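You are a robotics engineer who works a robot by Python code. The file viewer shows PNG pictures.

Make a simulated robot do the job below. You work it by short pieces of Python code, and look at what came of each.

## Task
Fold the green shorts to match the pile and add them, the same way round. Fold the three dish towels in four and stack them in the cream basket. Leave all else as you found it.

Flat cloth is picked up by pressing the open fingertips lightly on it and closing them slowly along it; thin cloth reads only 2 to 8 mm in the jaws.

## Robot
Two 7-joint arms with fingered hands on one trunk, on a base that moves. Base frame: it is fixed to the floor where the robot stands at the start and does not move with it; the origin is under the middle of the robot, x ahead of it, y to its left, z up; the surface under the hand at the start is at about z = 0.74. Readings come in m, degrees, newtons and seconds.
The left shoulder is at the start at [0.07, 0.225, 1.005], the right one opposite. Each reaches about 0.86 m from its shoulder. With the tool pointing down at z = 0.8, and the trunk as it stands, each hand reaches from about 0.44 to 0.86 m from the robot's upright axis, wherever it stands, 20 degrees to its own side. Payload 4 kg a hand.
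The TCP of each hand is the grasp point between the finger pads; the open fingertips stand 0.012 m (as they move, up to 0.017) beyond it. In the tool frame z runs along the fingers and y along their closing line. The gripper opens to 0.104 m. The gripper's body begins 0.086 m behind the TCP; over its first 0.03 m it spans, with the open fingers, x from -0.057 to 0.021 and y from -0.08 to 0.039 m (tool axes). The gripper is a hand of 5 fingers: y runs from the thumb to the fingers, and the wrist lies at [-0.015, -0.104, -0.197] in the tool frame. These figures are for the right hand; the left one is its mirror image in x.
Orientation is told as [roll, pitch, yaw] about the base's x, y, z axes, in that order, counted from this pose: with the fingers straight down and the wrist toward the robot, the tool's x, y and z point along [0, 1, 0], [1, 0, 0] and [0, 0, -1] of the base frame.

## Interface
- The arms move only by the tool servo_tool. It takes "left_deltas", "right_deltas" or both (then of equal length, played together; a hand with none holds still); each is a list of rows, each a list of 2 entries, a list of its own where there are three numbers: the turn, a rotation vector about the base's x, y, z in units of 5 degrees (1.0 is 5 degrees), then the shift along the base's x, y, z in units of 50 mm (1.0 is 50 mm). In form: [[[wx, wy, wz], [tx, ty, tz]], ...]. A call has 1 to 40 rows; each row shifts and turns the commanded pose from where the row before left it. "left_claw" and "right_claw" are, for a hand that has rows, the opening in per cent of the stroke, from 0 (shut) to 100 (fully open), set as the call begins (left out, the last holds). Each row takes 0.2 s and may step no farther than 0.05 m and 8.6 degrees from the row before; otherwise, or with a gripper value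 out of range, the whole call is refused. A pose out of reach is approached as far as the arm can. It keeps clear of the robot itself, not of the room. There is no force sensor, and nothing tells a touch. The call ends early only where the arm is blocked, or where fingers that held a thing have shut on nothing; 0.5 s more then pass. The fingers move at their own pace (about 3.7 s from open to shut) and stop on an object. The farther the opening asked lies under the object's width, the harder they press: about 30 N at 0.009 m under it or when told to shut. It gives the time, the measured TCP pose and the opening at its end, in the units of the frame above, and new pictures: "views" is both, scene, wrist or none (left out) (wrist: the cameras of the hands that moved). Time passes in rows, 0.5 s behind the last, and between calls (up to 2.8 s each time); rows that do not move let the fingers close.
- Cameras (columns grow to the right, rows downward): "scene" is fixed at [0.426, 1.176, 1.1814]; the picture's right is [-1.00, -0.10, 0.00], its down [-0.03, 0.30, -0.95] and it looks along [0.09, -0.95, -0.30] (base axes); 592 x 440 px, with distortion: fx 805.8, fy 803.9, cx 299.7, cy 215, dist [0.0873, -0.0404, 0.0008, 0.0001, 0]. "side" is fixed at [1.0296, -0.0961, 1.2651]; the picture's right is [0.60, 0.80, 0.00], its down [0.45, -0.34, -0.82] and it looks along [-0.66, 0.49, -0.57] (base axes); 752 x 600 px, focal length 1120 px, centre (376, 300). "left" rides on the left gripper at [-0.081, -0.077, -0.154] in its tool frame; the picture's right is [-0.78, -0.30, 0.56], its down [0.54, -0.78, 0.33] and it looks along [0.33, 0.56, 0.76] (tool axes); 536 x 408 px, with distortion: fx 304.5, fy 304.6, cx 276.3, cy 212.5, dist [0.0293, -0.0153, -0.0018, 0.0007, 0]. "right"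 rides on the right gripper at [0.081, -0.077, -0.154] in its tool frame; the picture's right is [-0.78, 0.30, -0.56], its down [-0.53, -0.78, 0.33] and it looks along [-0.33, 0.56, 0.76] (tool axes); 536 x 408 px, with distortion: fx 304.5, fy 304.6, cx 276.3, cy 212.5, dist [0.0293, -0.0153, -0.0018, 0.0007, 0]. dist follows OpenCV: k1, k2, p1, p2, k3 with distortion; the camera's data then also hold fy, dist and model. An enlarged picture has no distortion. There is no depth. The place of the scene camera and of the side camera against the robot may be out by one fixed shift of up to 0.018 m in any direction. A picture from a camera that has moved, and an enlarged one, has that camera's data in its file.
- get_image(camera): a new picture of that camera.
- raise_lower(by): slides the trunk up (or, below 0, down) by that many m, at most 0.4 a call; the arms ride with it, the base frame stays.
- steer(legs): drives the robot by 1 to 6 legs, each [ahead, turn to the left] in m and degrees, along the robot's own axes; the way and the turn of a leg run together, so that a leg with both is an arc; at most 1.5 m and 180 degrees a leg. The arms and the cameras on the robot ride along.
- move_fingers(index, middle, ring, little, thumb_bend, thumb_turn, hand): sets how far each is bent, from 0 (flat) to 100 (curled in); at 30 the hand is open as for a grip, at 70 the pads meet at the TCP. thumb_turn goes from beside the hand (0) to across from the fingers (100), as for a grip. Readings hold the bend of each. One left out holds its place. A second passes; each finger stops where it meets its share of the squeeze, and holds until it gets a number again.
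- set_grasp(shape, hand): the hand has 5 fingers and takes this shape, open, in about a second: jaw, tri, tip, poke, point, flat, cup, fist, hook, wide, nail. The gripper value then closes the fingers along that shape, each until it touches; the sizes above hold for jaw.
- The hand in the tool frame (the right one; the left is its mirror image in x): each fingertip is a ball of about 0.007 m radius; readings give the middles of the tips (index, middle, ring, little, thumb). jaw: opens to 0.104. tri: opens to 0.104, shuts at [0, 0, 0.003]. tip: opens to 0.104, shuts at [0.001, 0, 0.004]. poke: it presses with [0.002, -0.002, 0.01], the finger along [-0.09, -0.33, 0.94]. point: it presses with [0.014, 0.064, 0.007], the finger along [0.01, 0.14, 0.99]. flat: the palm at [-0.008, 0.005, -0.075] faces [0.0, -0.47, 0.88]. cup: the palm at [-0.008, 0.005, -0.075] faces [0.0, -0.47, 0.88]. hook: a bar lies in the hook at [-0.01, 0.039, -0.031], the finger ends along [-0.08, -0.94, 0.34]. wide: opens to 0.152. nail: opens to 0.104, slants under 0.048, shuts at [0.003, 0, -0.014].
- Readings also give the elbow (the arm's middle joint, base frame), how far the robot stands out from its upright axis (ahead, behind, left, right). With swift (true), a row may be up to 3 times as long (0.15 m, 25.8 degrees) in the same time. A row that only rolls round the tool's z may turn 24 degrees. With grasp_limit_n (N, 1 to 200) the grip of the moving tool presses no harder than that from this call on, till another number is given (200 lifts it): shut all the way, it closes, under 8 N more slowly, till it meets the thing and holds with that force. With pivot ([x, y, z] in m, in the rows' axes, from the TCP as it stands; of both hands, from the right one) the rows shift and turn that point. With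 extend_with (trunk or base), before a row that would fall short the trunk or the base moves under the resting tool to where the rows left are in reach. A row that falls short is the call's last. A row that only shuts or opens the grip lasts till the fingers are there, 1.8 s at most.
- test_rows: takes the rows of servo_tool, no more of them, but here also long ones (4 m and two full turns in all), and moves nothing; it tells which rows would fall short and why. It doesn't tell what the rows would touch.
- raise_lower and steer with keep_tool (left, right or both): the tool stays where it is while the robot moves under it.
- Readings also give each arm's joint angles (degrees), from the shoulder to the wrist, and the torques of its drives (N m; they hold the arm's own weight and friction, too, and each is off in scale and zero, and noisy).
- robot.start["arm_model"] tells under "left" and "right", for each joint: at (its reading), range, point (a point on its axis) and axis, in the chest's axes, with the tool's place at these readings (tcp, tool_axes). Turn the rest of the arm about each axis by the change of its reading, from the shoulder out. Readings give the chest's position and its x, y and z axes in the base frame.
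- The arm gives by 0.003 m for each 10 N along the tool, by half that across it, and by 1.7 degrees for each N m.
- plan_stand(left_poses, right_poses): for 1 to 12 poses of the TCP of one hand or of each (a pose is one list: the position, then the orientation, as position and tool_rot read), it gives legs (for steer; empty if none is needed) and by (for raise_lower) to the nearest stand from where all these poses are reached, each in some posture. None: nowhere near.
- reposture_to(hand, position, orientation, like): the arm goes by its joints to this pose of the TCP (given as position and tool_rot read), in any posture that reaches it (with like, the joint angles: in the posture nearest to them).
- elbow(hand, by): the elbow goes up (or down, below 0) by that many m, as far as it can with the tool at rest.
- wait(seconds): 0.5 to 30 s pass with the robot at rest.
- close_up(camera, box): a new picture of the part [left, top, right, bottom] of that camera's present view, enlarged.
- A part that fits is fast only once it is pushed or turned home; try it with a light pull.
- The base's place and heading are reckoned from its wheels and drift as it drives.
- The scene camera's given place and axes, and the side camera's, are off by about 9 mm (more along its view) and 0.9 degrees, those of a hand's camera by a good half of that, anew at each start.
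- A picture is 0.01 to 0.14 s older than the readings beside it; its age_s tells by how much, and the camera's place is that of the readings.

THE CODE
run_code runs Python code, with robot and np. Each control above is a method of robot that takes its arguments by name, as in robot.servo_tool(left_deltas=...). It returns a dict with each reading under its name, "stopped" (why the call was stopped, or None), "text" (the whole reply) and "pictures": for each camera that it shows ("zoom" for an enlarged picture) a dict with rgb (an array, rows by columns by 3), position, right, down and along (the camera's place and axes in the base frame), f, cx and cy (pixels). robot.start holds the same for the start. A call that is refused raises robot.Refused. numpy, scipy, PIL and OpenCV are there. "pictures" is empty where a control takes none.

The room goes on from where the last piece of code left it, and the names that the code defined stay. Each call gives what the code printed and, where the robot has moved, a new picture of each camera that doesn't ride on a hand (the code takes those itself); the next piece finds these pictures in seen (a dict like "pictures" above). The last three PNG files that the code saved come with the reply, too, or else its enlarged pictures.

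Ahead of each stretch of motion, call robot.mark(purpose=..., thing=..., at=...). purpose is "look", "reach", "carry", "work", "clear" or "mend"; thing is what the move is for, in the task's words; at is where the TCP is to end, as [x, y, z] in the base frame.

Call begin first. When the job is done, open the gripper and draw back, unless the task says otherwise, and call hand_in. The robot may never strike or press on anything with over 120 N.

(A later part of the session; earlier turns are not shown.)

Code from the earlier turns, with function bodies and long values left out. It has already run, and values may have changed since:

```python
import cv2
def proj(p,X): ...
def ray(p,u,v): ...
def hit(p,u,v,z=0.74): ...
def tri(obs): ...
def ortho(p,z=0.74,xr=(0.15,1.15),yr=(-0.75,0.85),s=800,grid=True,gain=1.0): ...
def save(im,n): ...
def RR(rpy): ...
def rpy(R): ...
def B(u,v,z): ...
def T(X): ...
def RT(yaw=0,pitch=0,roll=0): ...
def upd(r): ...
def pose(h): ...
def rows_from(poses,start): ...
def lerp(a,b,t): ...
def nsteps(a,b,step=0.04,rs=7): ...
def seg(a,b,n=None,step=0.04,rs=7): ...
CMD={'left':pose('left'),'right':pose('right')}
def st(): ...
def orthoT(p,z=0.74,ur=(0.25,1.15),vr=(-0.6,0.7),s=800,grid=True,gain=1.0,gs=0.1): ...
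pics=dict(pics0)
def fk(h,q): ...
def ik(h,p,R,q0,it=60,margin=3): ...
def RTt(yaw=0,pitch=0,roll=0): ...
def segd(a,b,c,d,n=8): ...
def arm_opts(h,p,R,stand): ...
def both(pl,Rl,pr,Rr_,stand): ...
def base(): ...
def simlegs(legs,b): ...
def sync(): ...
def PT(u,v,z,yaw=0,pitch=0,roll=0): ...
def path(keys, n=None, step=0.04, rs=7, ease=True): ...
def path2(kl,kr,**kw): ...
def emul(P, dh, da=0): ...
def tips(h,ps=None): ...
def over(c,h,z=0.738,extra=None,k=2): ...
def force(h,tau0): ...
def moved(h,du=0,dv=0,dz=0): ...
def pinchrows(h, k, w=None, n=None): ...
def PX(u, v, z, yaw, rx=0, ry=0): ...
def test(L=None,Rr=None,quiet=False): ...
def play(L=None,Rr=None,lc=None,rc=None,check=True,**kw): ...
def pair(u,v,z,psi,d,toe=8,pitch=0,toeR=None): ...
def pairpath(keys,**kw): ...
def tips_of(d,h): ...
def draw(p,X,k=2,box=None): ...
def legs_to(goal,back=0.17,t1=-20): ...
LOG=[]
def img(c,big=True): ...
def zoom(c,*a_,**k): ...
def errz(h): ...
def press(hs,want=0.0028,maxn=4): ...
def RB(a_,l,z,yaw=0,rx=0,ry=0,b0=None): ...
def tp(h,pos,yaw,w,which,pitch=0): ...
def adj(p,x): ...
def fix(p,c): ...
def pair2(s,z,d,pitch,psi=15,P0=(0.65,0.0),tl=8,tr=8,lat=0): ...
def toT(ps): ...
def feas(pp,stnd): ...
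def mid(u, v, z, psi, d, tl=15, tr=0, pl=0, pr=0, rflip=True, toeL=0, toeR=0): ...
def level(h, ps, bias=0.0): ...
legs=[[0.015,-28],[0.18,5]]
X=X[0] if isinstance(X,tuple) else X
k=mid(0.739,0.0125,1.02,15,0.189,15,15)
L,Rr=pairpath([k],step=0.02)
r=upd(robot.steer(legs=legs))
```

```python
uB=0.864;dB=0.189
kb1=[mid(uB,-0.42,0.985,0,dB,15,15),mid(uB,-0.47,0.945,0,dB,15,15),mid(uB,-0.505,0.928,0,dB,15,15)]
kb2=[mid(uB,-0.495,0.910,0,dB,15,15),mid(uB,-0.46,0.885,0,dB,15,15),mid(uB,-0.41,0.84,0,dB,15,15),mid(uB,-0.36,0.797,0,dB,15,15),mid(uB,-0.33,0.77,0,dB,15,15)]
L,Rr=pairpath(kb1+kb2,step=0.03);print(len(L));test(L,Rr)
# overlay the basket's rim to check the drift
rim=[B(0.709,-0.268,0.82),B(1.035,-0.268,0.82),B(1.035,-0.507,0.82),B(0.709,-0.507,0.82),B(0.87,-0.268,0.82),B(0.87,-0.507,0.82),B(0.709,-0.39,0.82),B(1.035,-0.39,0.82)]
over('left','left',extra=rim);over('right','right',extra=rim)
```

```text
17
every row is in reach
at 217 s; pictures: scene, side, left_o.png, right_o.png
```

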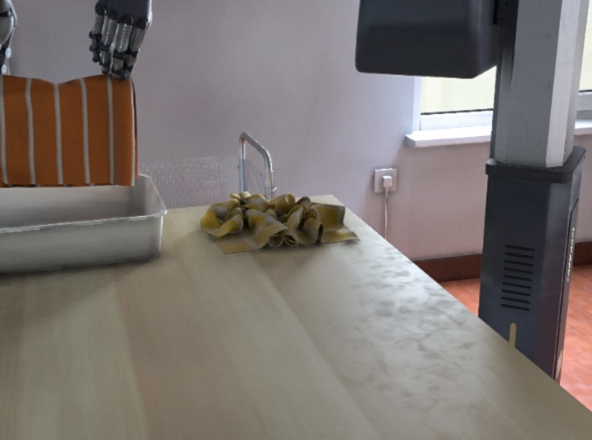

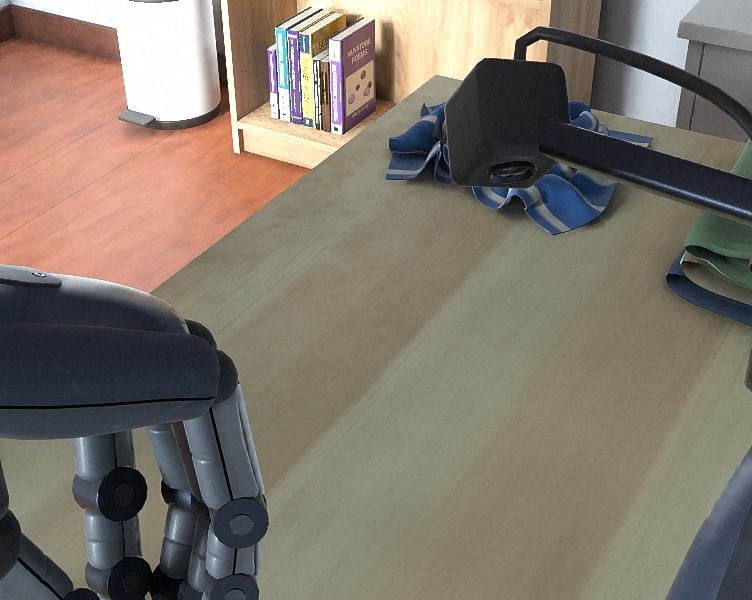

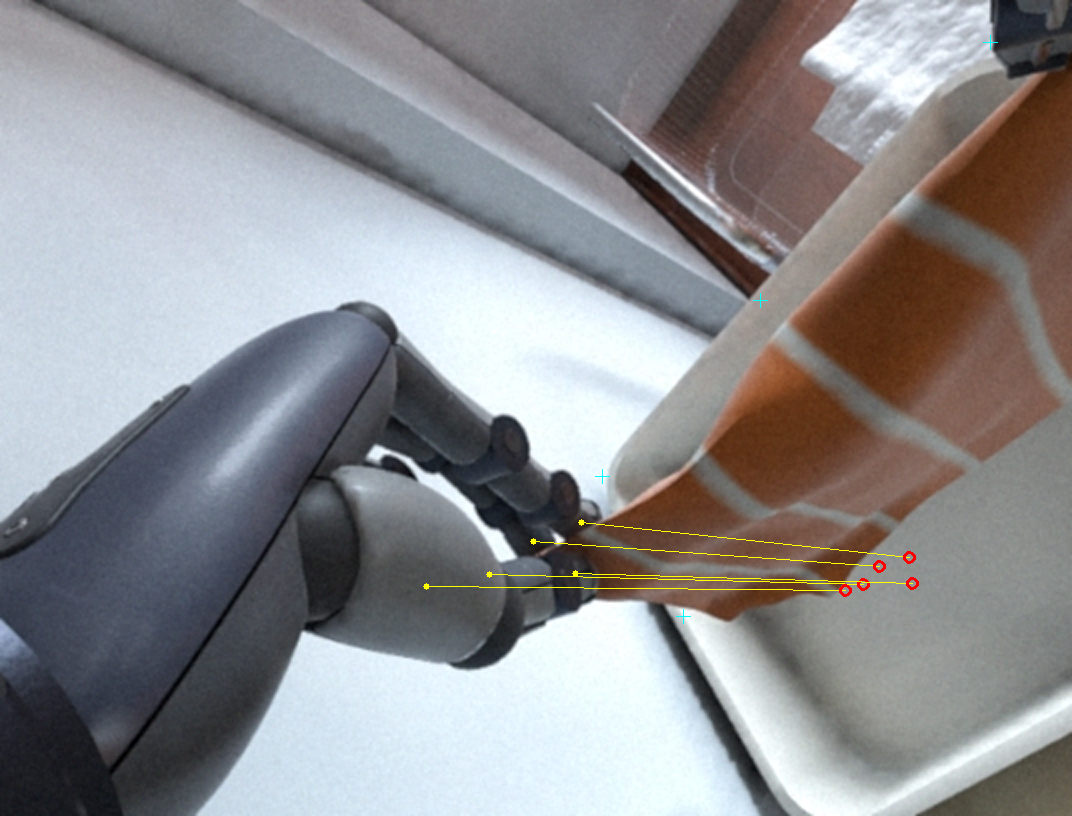

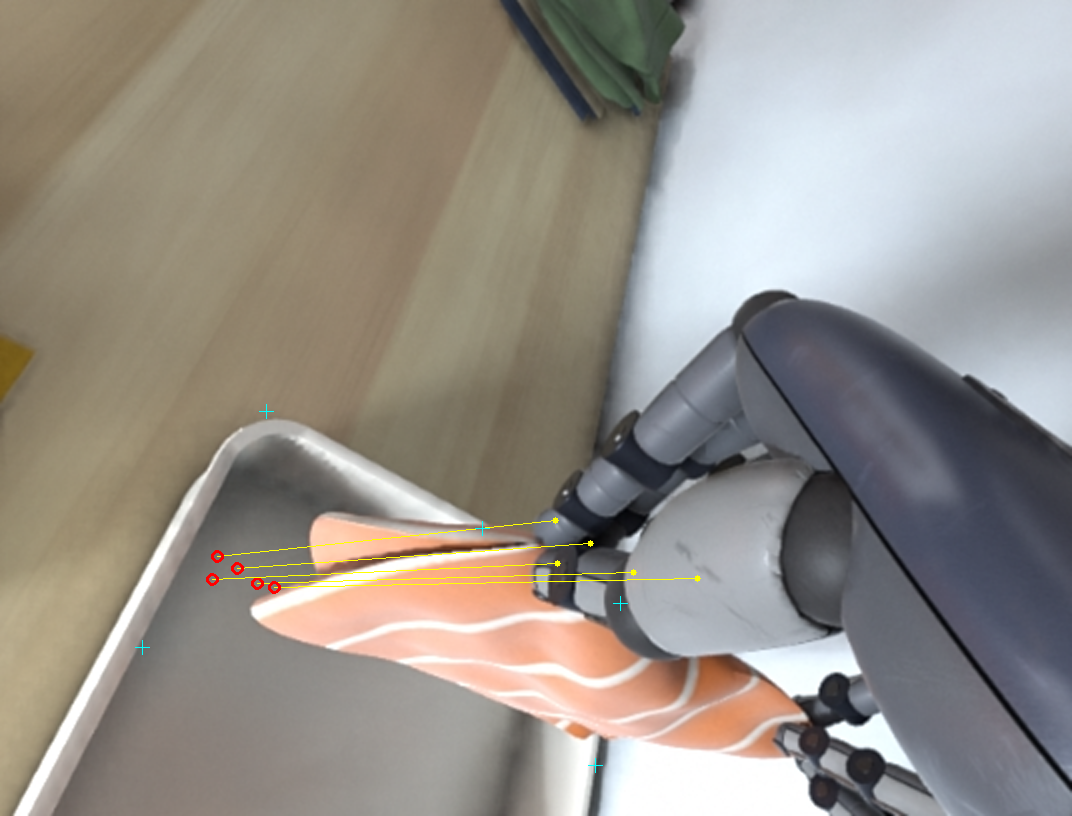

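```python
robot.mark(purpose="carry",thing="orange dish towel",at=[float(x) for x in kb2[-1][0][0]])
L,Rr=pairpath(kb1,step=0.025);play(L,Rr)
img('left');img('right');img('scene')
```

```text
left T [ 0.9589 -0.5053  0.9275] rpy [ 14.9   0.1 -89.9] w 0.0 err [ 0.4 -0.3 -0.5] q [83.5, 25.7, -96.3, 55.5, 89.8, -39.8, -23.2] elb [ 0.81 -0.12  1.18]
right T [ 0.7702 -0.5055  0.928 ] rpy [-15.   -0.1  89.9] w 0.0 err [ 0.7 -0.5  0. ] q [79.6, 7.6, -87.5, 47.2, 120.9, -74.2, -104.3] elb [ 0.43 -0.58  1.16]
t 219.6 chest [ 0.295 -0.135  1.217]
at 220 s; pictures: scene, side, left.png, right.png, scene.png
```

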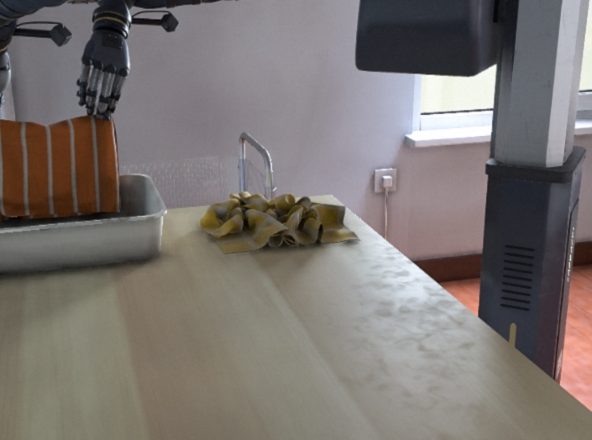

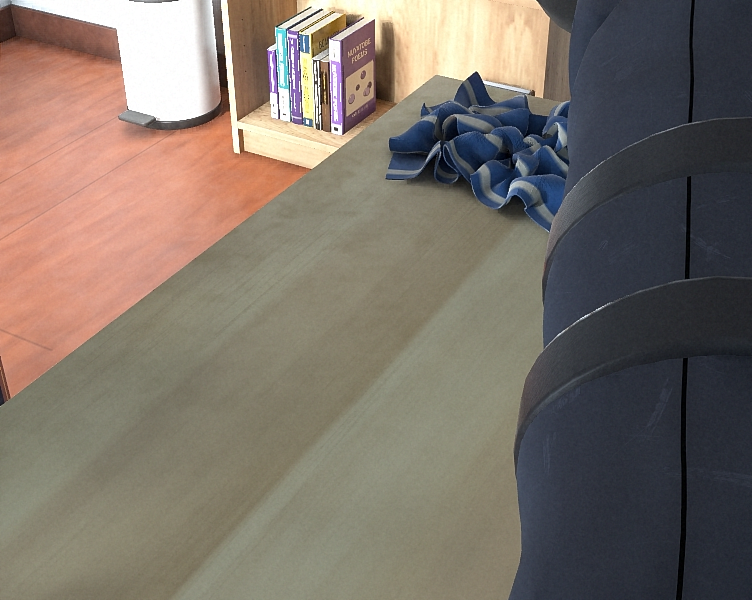

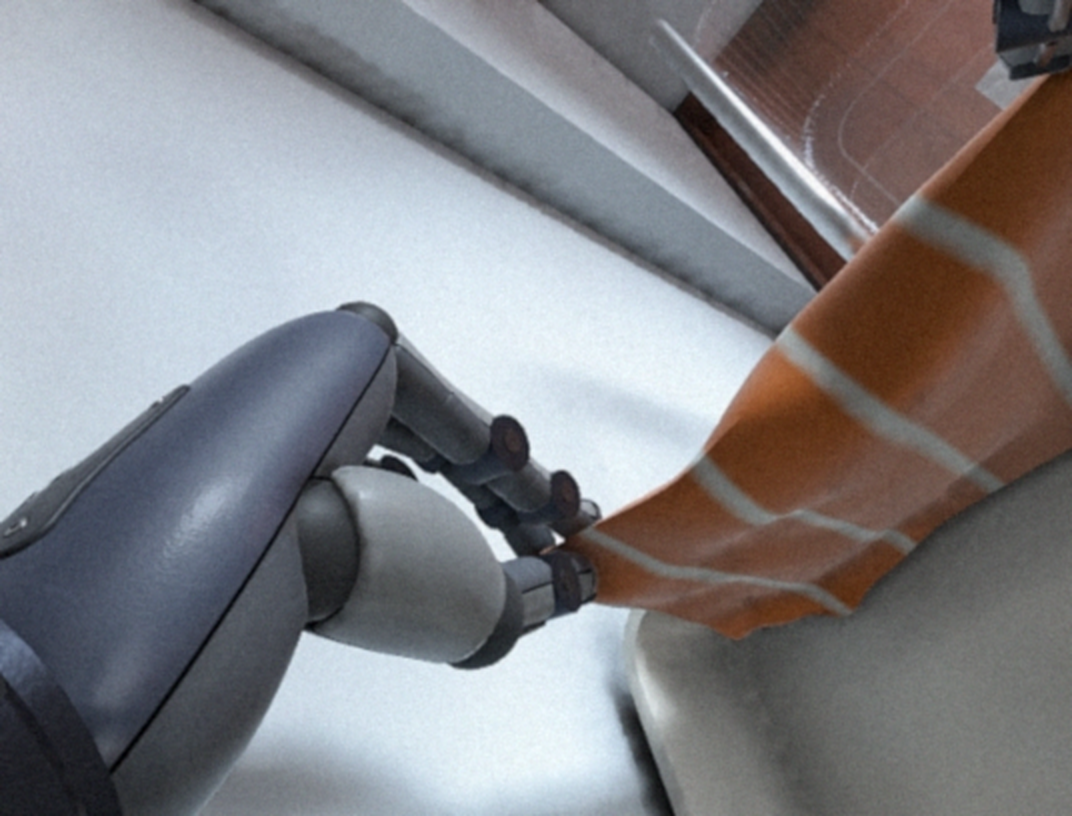

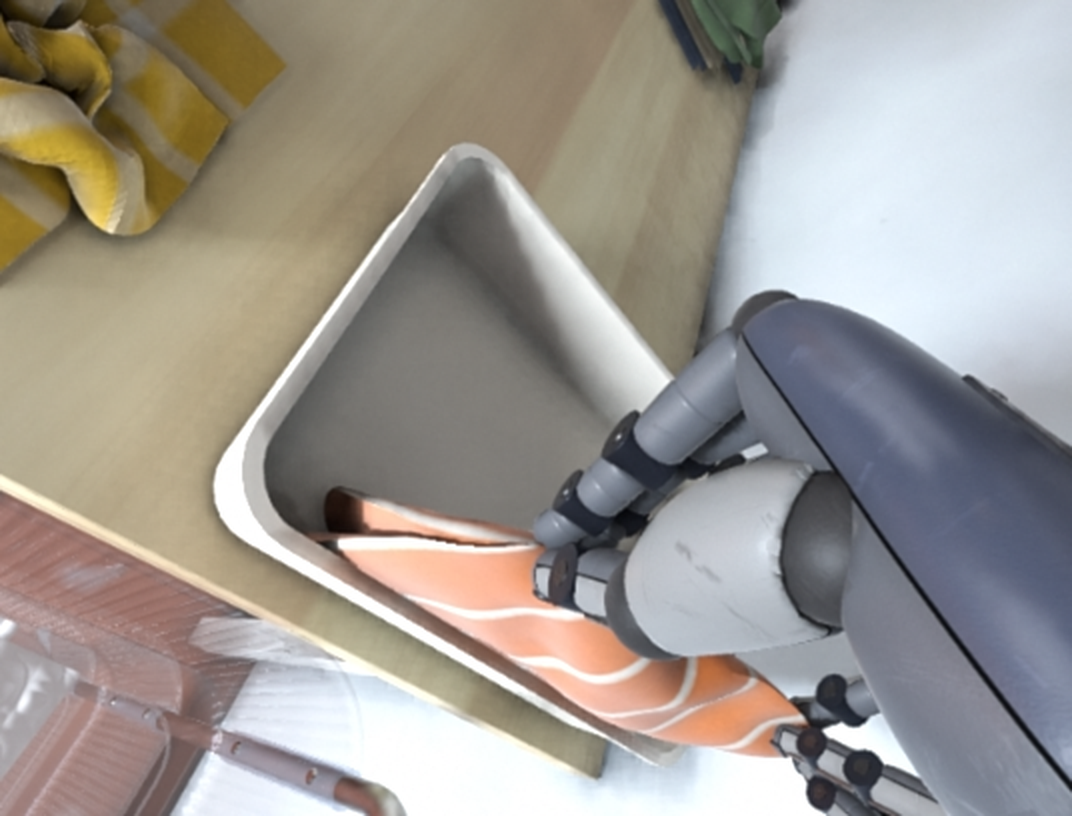

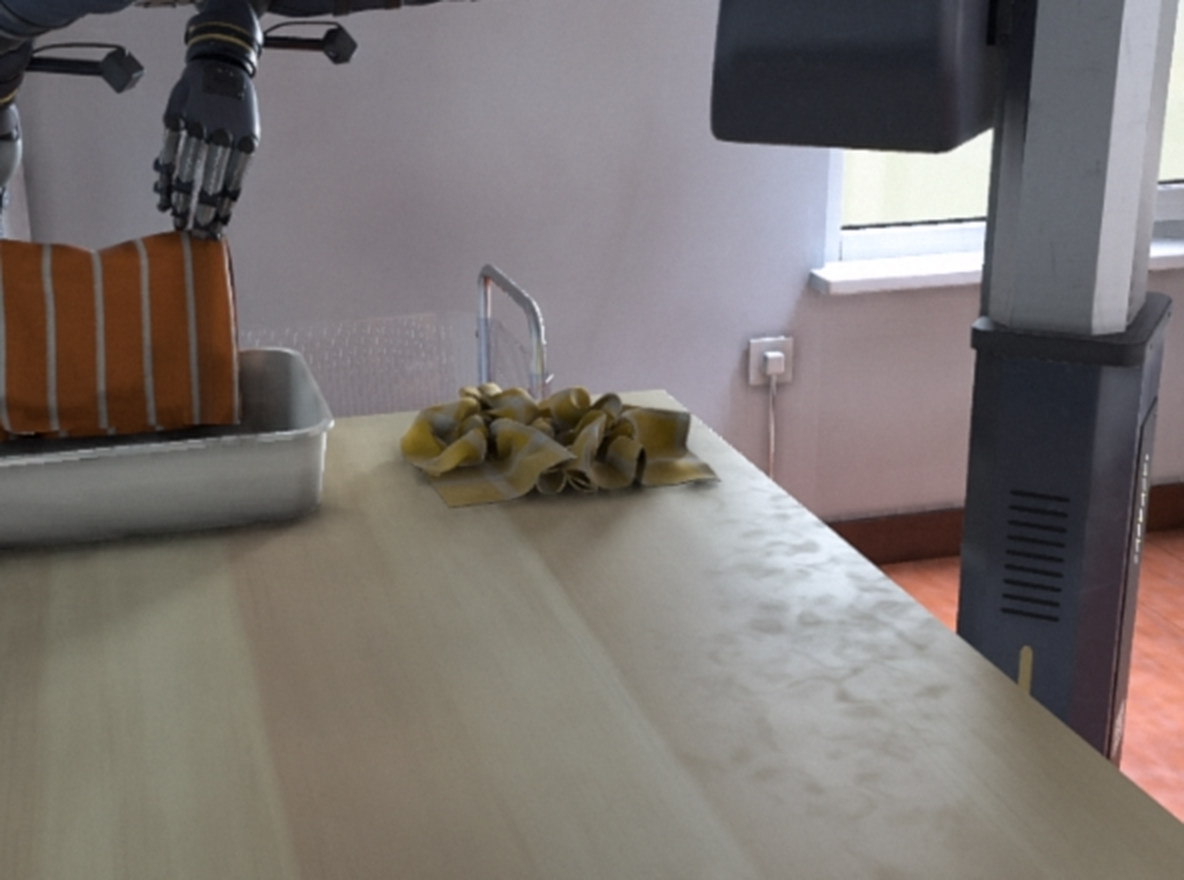

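```python
kb2=[mid(uB,-0.495,0.912,0,dB,15,15),mid(uB,-0.455,0.888,0,dB,15,15),mid(uB,-0.405,0.846,0,dB,15,15),mid(uB,-0.355,0.803,0,dB,15,15),mid(uB,-0.333,0.775,0,dB,15,15)]
L,Rr=pairpath(kb2,step=0.02);play(L,Rr)
img('left');img('right');img('scene')
```

```text
left T [ 0.9593 -0.3332  0.7745] rpy [ 14.9   0.  -89.9] w 0.0 err [ 0.8 -0.2 -0.5] q [69.3, 47.6, -102.4, 73.0, 85.3, -20.2, -26.1] elb [0.81 0.01 1.13]
right T [ 0.7699 -0.3339  0.7747] rpy [-15.   -0.1  89.9] w 0.0 err [ 0.4 -0.9 -0.3] q [63.8, -4.3, -94.2, 50.8, 109.8, -53.3, -96.0] elb [ 0.45 -0.51  1.07]
t 223.6 chest [ 0.295 -0.135  1.216]
at 224 s; pictures: scene, side, left.png, right.png, scene.png
```

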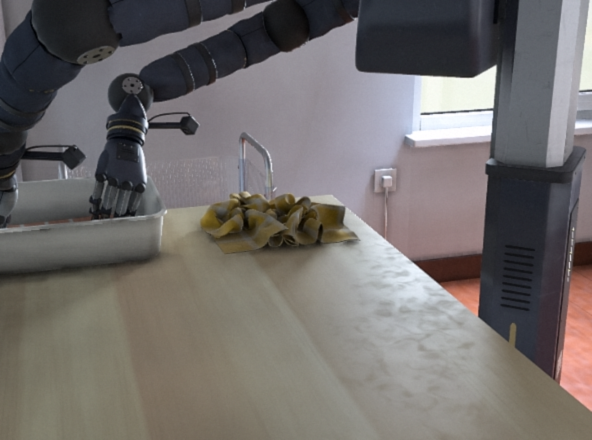

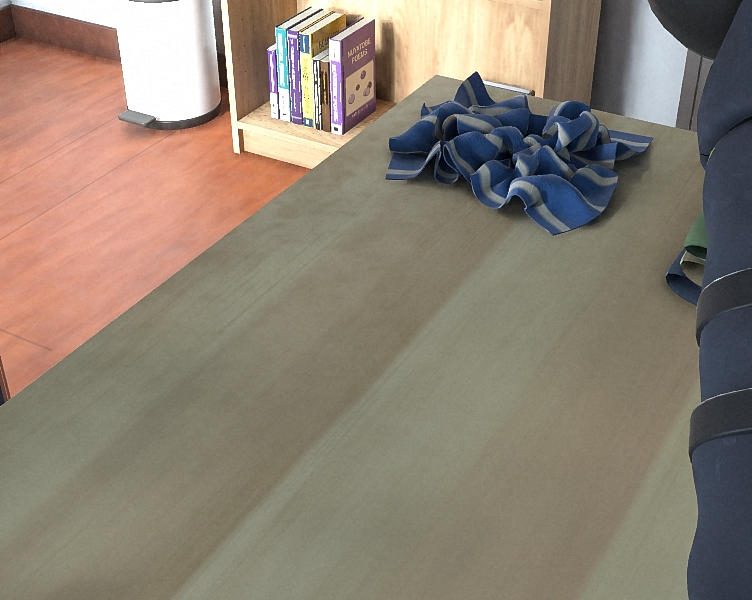

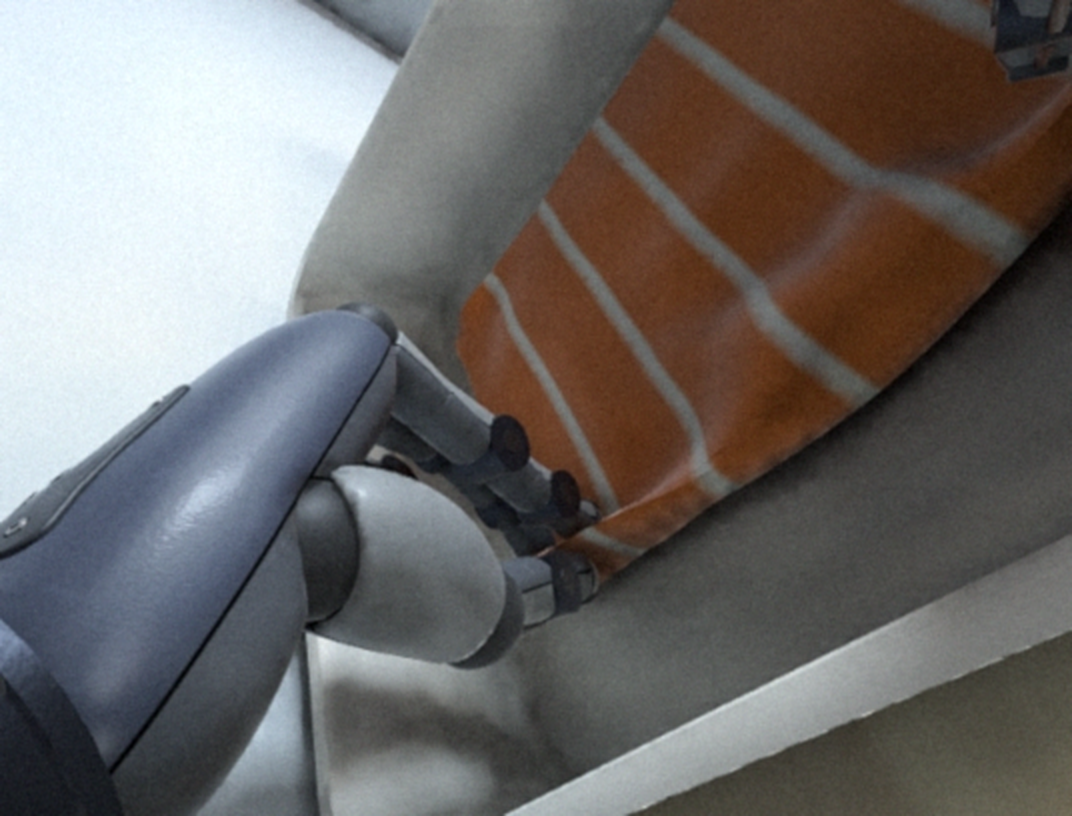

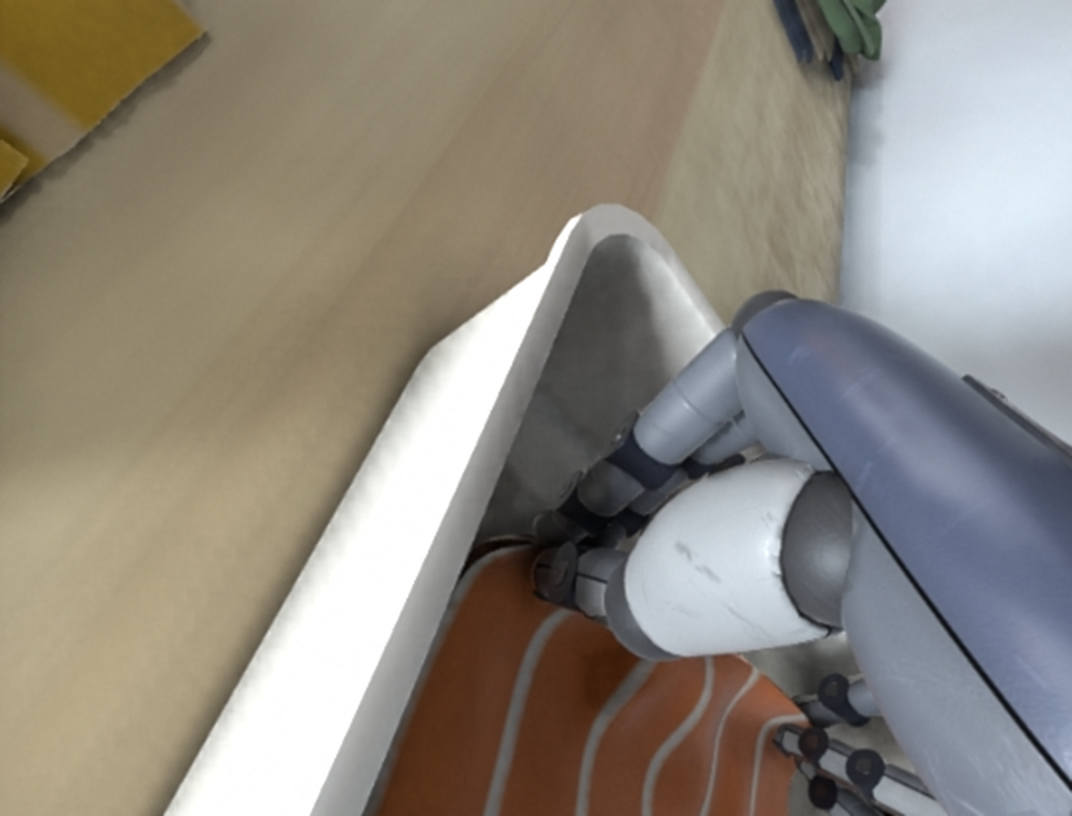

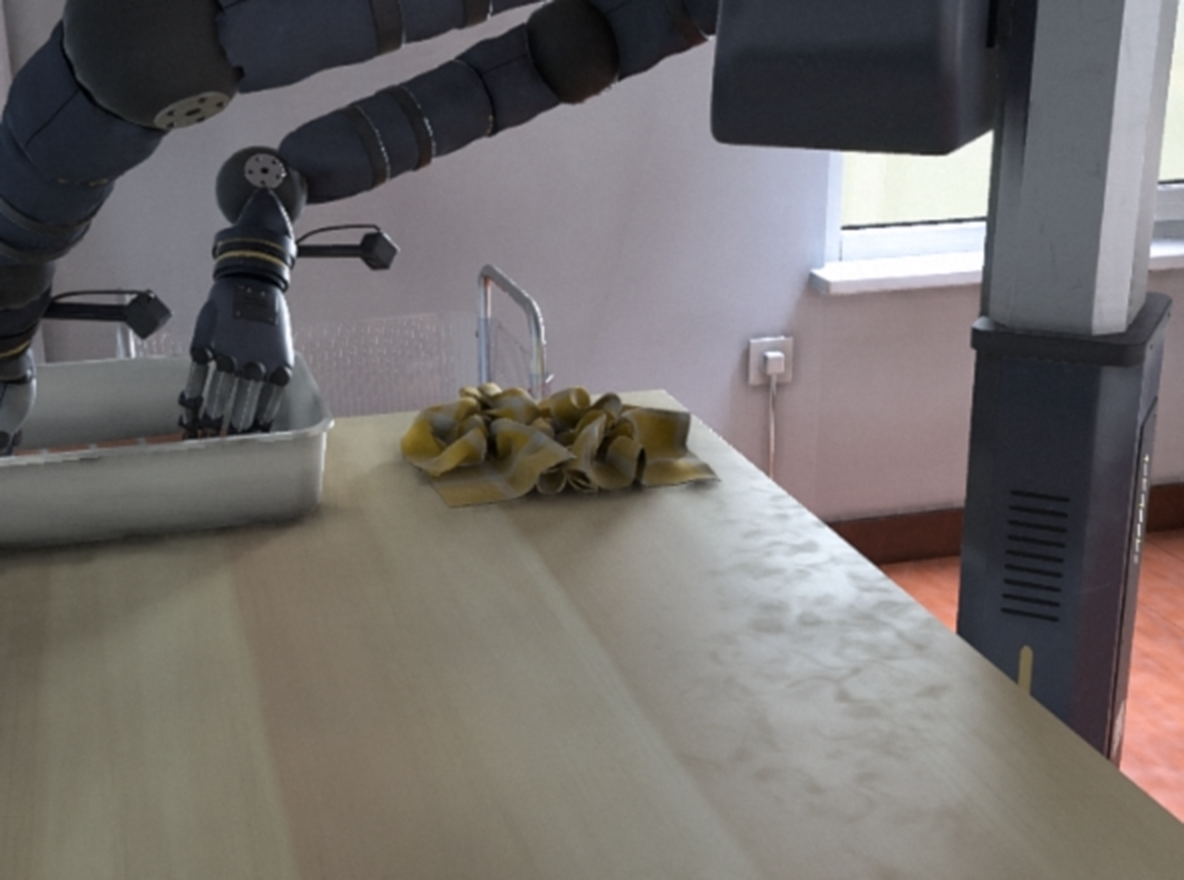

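```python
for pit in (-10,-18,-25):
    k3=[mid(uB,-0.316,0.767,0,dB,15,15,pl=pit,pr=pit)]
    L,Rr=pairpath(k3,step=0.015,rs=5);print(pit,len(L));test(L,Rr)
```

```text
-10 3
every row is in reach
-18 5
every row is in reach
-25 6
every row is in reach
at 224 s; pictures: scene, side
```

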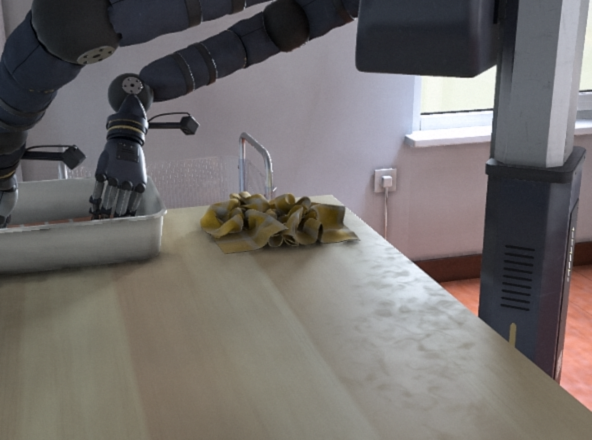

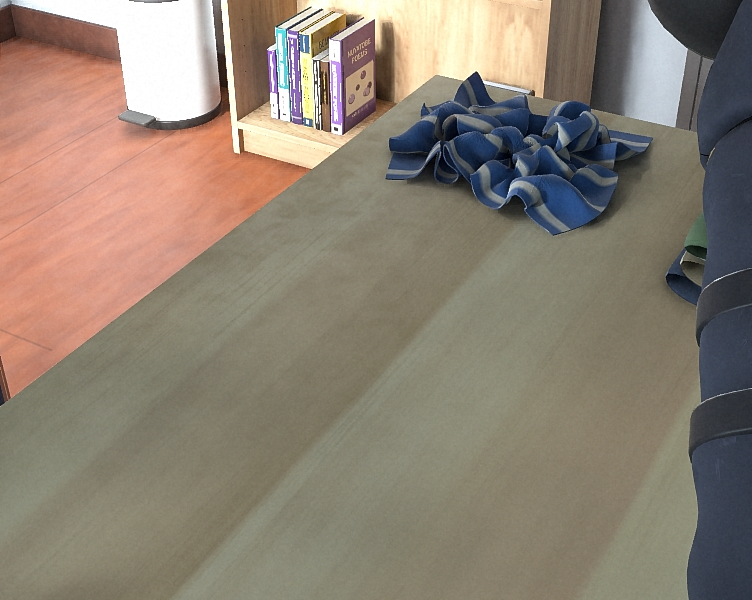

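```python
k3=[mid(uB,-0.324,0.768,0,dB,15,15)]
L,Rr=pairpath(k3,step=0.008);play(L,Rr)
robot.mark(purpose="clear",thing="orange dish towel",at=[float(x) for x in B(0.95,-0.33,0.87)])
play([CMD['left']]*5,[CMD['right']]*5,lc=26,rc=26)
k4=[mid(uB,-0.322,0.79,0,dB,15,15),mid(uB,-0.325,0.86,0,dB,15,15)]
L,Rr=pairpath(k4,step=0.025);play(L,Rr)
img('left');img('right');img('scene')
```

```text
left T [ 0.9592 -0.3249  0.7687] rpy [ 15.    0.  -89.9] w 0.0 err [ 0.7 -0.9  0.7] q [68.4, 48.3, -102.3, 73.1, 85.9, -19.4, -27.4] elb [0.81 0.02 1.13]
right T [ 0.7696 -0.3245  0.768 ] rpy [-15.   -0.1  89.9] w 0.0 err [ 0.1 -0.5  0. ] q [62.9, -5.4, -94.4, 50.0, 109.2, -52.6, -95.9] elb [ 0.45 -0.5   1.06]
t 224.7 chest [ 0.294 -0.135  1.216]
left T [ 0.9594 -0.3247  0.7674] rpy [ 14.9   0.1 -89.9] w 0.0278 err [ 0.9 -0.7 -0.6] q [68.3, 48.3, -102.3, 73.0, 86.0, -19.3, -27.6] elb [0.81 0.02 1.12]
right T [ 0.77   -0.3245  0.7677] rpy [-15.   -0.1  89.9] w 0.0278 err [ 0.5 -0.5 -0.3] q [62.8, -5.4, -94.4, 49.9, 109.2, -52.6, -96.0] elb [ 0.45 -0.5   1.06]
t 226.4 chest [ 0.295 -0.135  1.216]
left T [ 0.9586 -0.3255  0.8593] rpy [ 14.9   0.1 -89.9] w 0.0278 err [ 0.1 -0.5 -0.7] q [78.4, 54.6, -101.6, 84.4, 82.6, -29.1, -20.5] elb [0.82 0.05 1.17]
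right T [ 0.7702 -0.326   0.8598] rpy [-15.   -0.1  89.9] w 0.0278 err [ 0.7 -1.  -0.2] q [72.5, -0.4, -93.3, 63.9, 109.6, -55.0, -83.9] elb [ 0.45 -0.54  1.12]
t 227.9 chest [ 0.295 -0.135  1.215]
at 228 s; pictures: scene, side, left.png, right.png, scene.png
```

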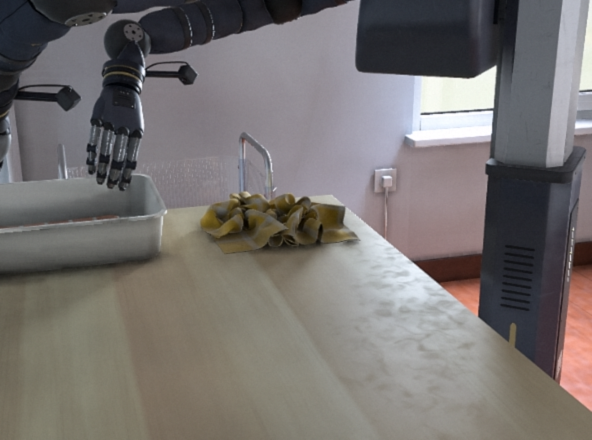

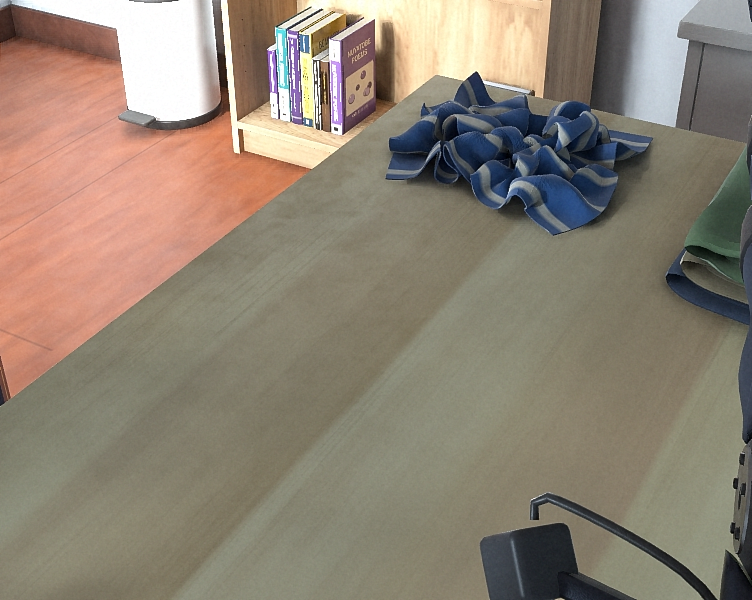

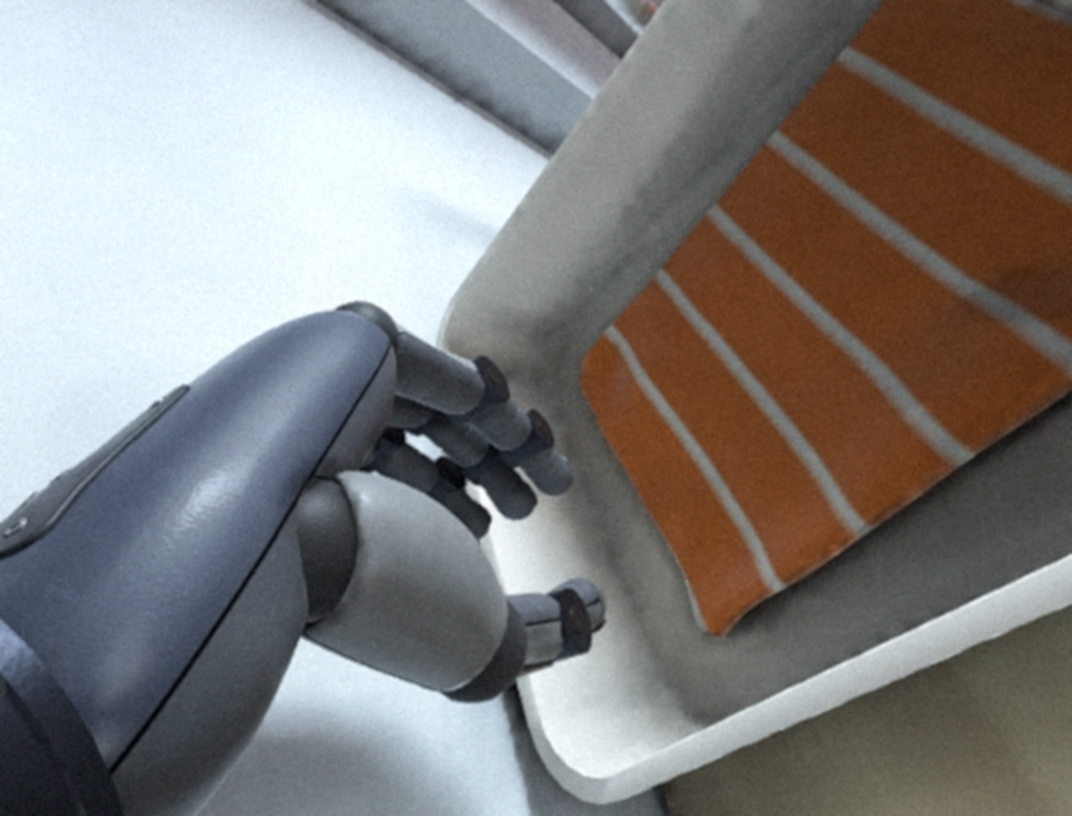

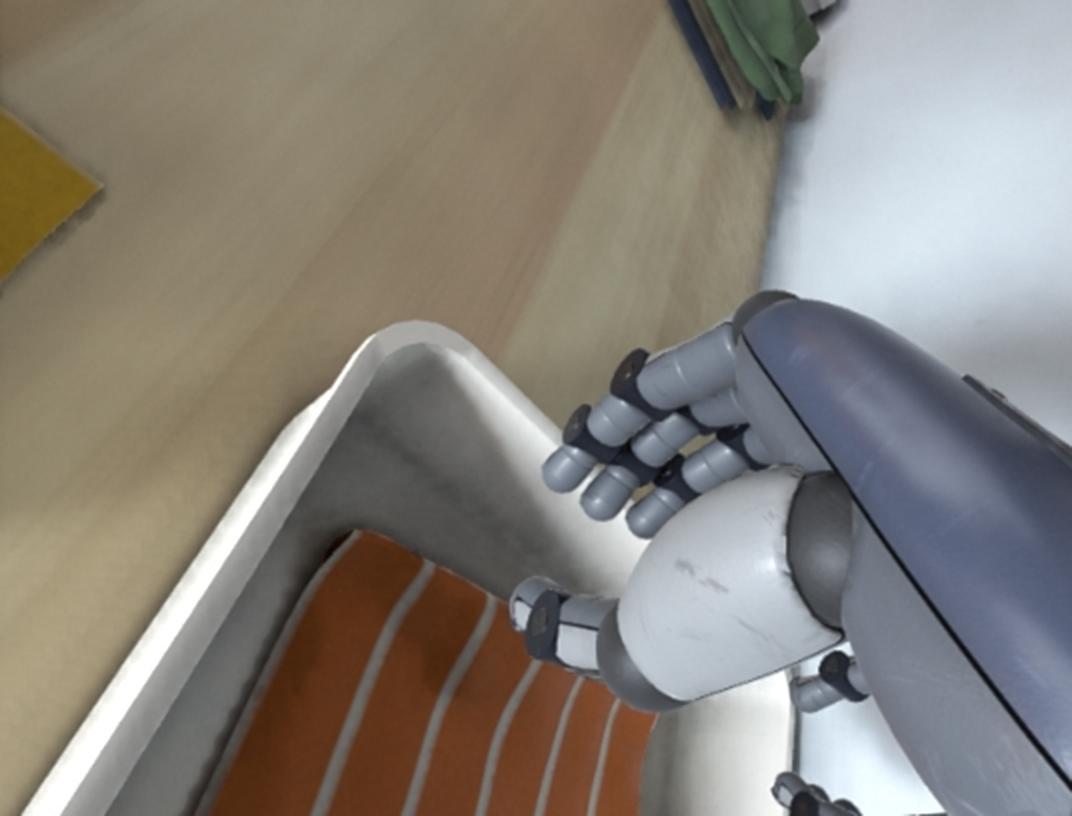

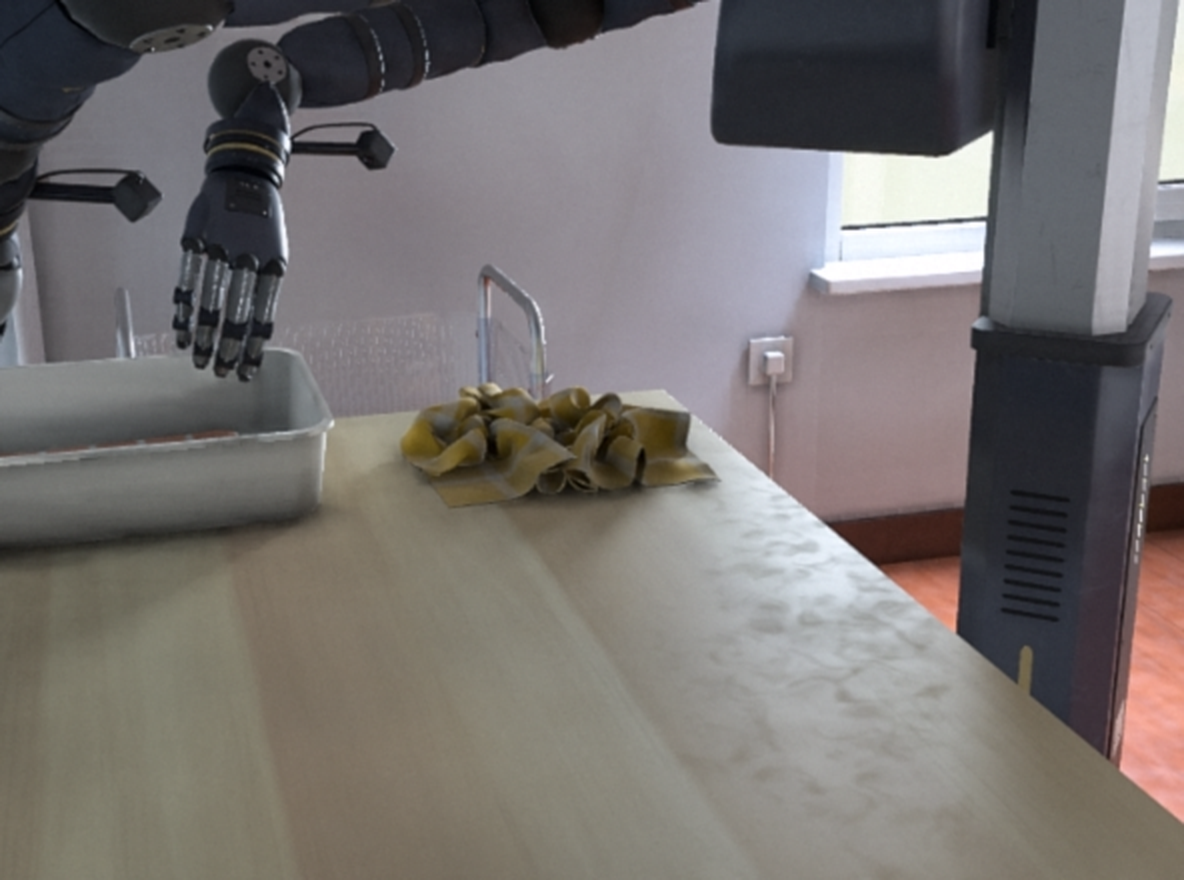

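```python
a=orthoT(pics['left'],0.757,(0.68,1.08),(-0.55,-0.22),1500);b=orthoT(pics['right'],0.757,(0.68,1.08),(-0.55,-0.22),1500)
save(np.hstack([a,b]),'ob')
p=zoom('scene',[190,170,370,270],'zy')
print(len(LOG))
# earlier hand pictures that show the yellow towel
Xy=B(0.52,-0.39,0.76)
for i,(c,raw,s) in enumerate(LOG):
    if c in('left','right'):
        p=fix(raw,c);a=proj(p,Xy)
        if np.isfinite(a).all() and 30<a[0]<506 and 20<a[1]<390: print(i,c,a.round(),T(p['position']).round(2),s['time_s'])
```

```text
75
at 228 s; pictures: ob.png, zy.png
```

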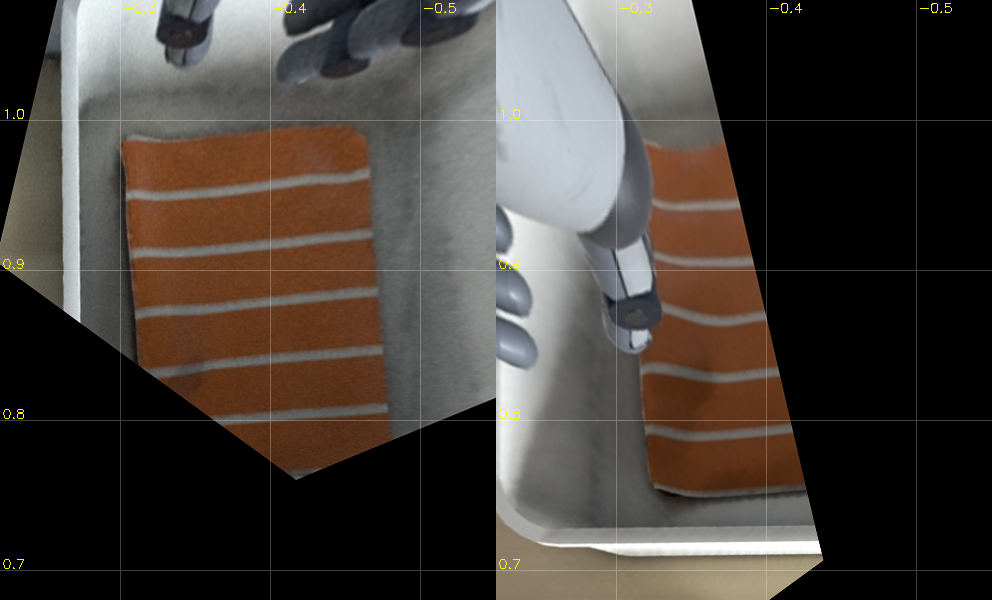

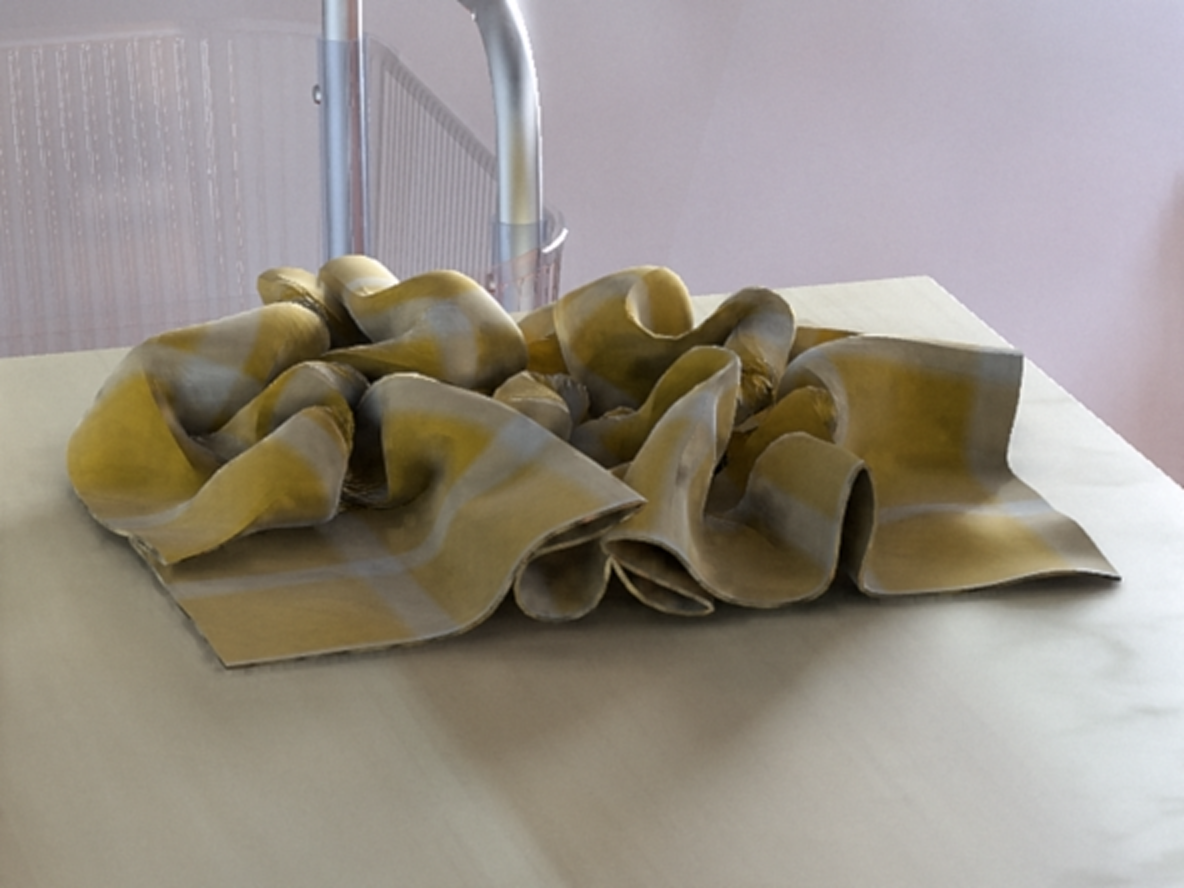

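```python
ims=[]
for i,(c,raw,s) in enumerate(LOG):
    if c in('left','right'):
        p=fix(raw,c)
        for nm,X in (('FR',B(0.61,-0.47,0.745)),('FL',B(0.62,-0.28,0.745))):
            a=proj(p,X)
            if np.isfinite(a).all() and -40<a[0]<576 and -40<a[1]<450: print(i,c,nm,a.round(),T(p['position']).round(2),s['time_s'])
for stn in [(0.12,0.02,-41),(0.115,0.0,-35),(0.107,0.0,-30)]:
    for z in(0.75,0.86):
        pp=[PT(0.615,-0.29,z,-12),PT(0.605,-0.46,z,12)]
        print(stn,z,feas(pp,stn+(1.214,)))
```

```text
0 right FR [234. 307.] [ 0.64 -0.27  1.09] 93.2
0 right FL [ 44. 394.] [ 0.64 -0.27  1.09] 93.2
3 left FL [573. 350.] [ 0.65 -0.25  1.07] 96.6
7 left FL [572. 349.] [ 0.65 -0.25  1.07] 104.0
9 left FL [573. 349.] [ 0.65 -0.25  1.07] 106.0
11 left FR [484.   3.] [ 0.8  -0.09  1.12] 110.6
26 right FL [444. 292.] [ 0.32 -0.17  0.92] 149.3
34 right FR [371. 450.] [ 0.44 -0.12  1.08] 174.1
34 right FL [287. 331.] [ 0.44 -0.12  1.08] 174.1
35 left FR [293.   4.] [0.37 0.13 1.08] 174.1
35 left FL [283.  82.] [0.37 0.13 1.08] 174.1
42 right FR [381. 440.] [ 0.58 -0.08  1.07] 184.3
42 right FL [267. 380.] [ 0.58 -0.08  1.07] 184.3
65 right FL [ 15. 186.] [ 0.62 -0.4   1.15] 215.7
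67 right FR [  0. 139.] [ 0.65 -0.58  1.05] 219.6
67 right FL [142.  38.] [ 0.65 -0.58  1.05] 219.6
70 right FL [95. 29.] [ 0.65 -0.41  0.9 ] 223.6
73 right FL [ 43. 105.] [ 0.65 -0.41  0.99] 227.9
(0.12, 0.02, -41) 0.75 0.170293863659264
(0.12, 0.02, -41) 0.86 0.170293863659264
(0.115, 0.0, -35) 0.75 0.170293863659264
(0.115, 0.0, -35) 0.86 0.170293863659264
(0.107, 0.0, -30) 0.75 0.170293863659264
(0.107, 0.0, -30) 0.86 0.170293863659264
at 228 s; pictures: none, as the robot has not moved
```

```python
ims=[orthoT(fix(LOG[i][1],LOG[i][0]),0.743,(0.36,0.74),(-0.56,-0.2),1400) for i in (0,34,42,67)]
save(np.vstack([np.hstack(ims[:2]),np.hstack(ims[2:])]),'oy')
save(cv2.resize(LOG[0][1]['rgb'],None,fx=2,fy=2,interpolation=cv2.INTER_CUBIC),'l0')
```

```text
at 228 s; pictures: oy.png, l0.png
```

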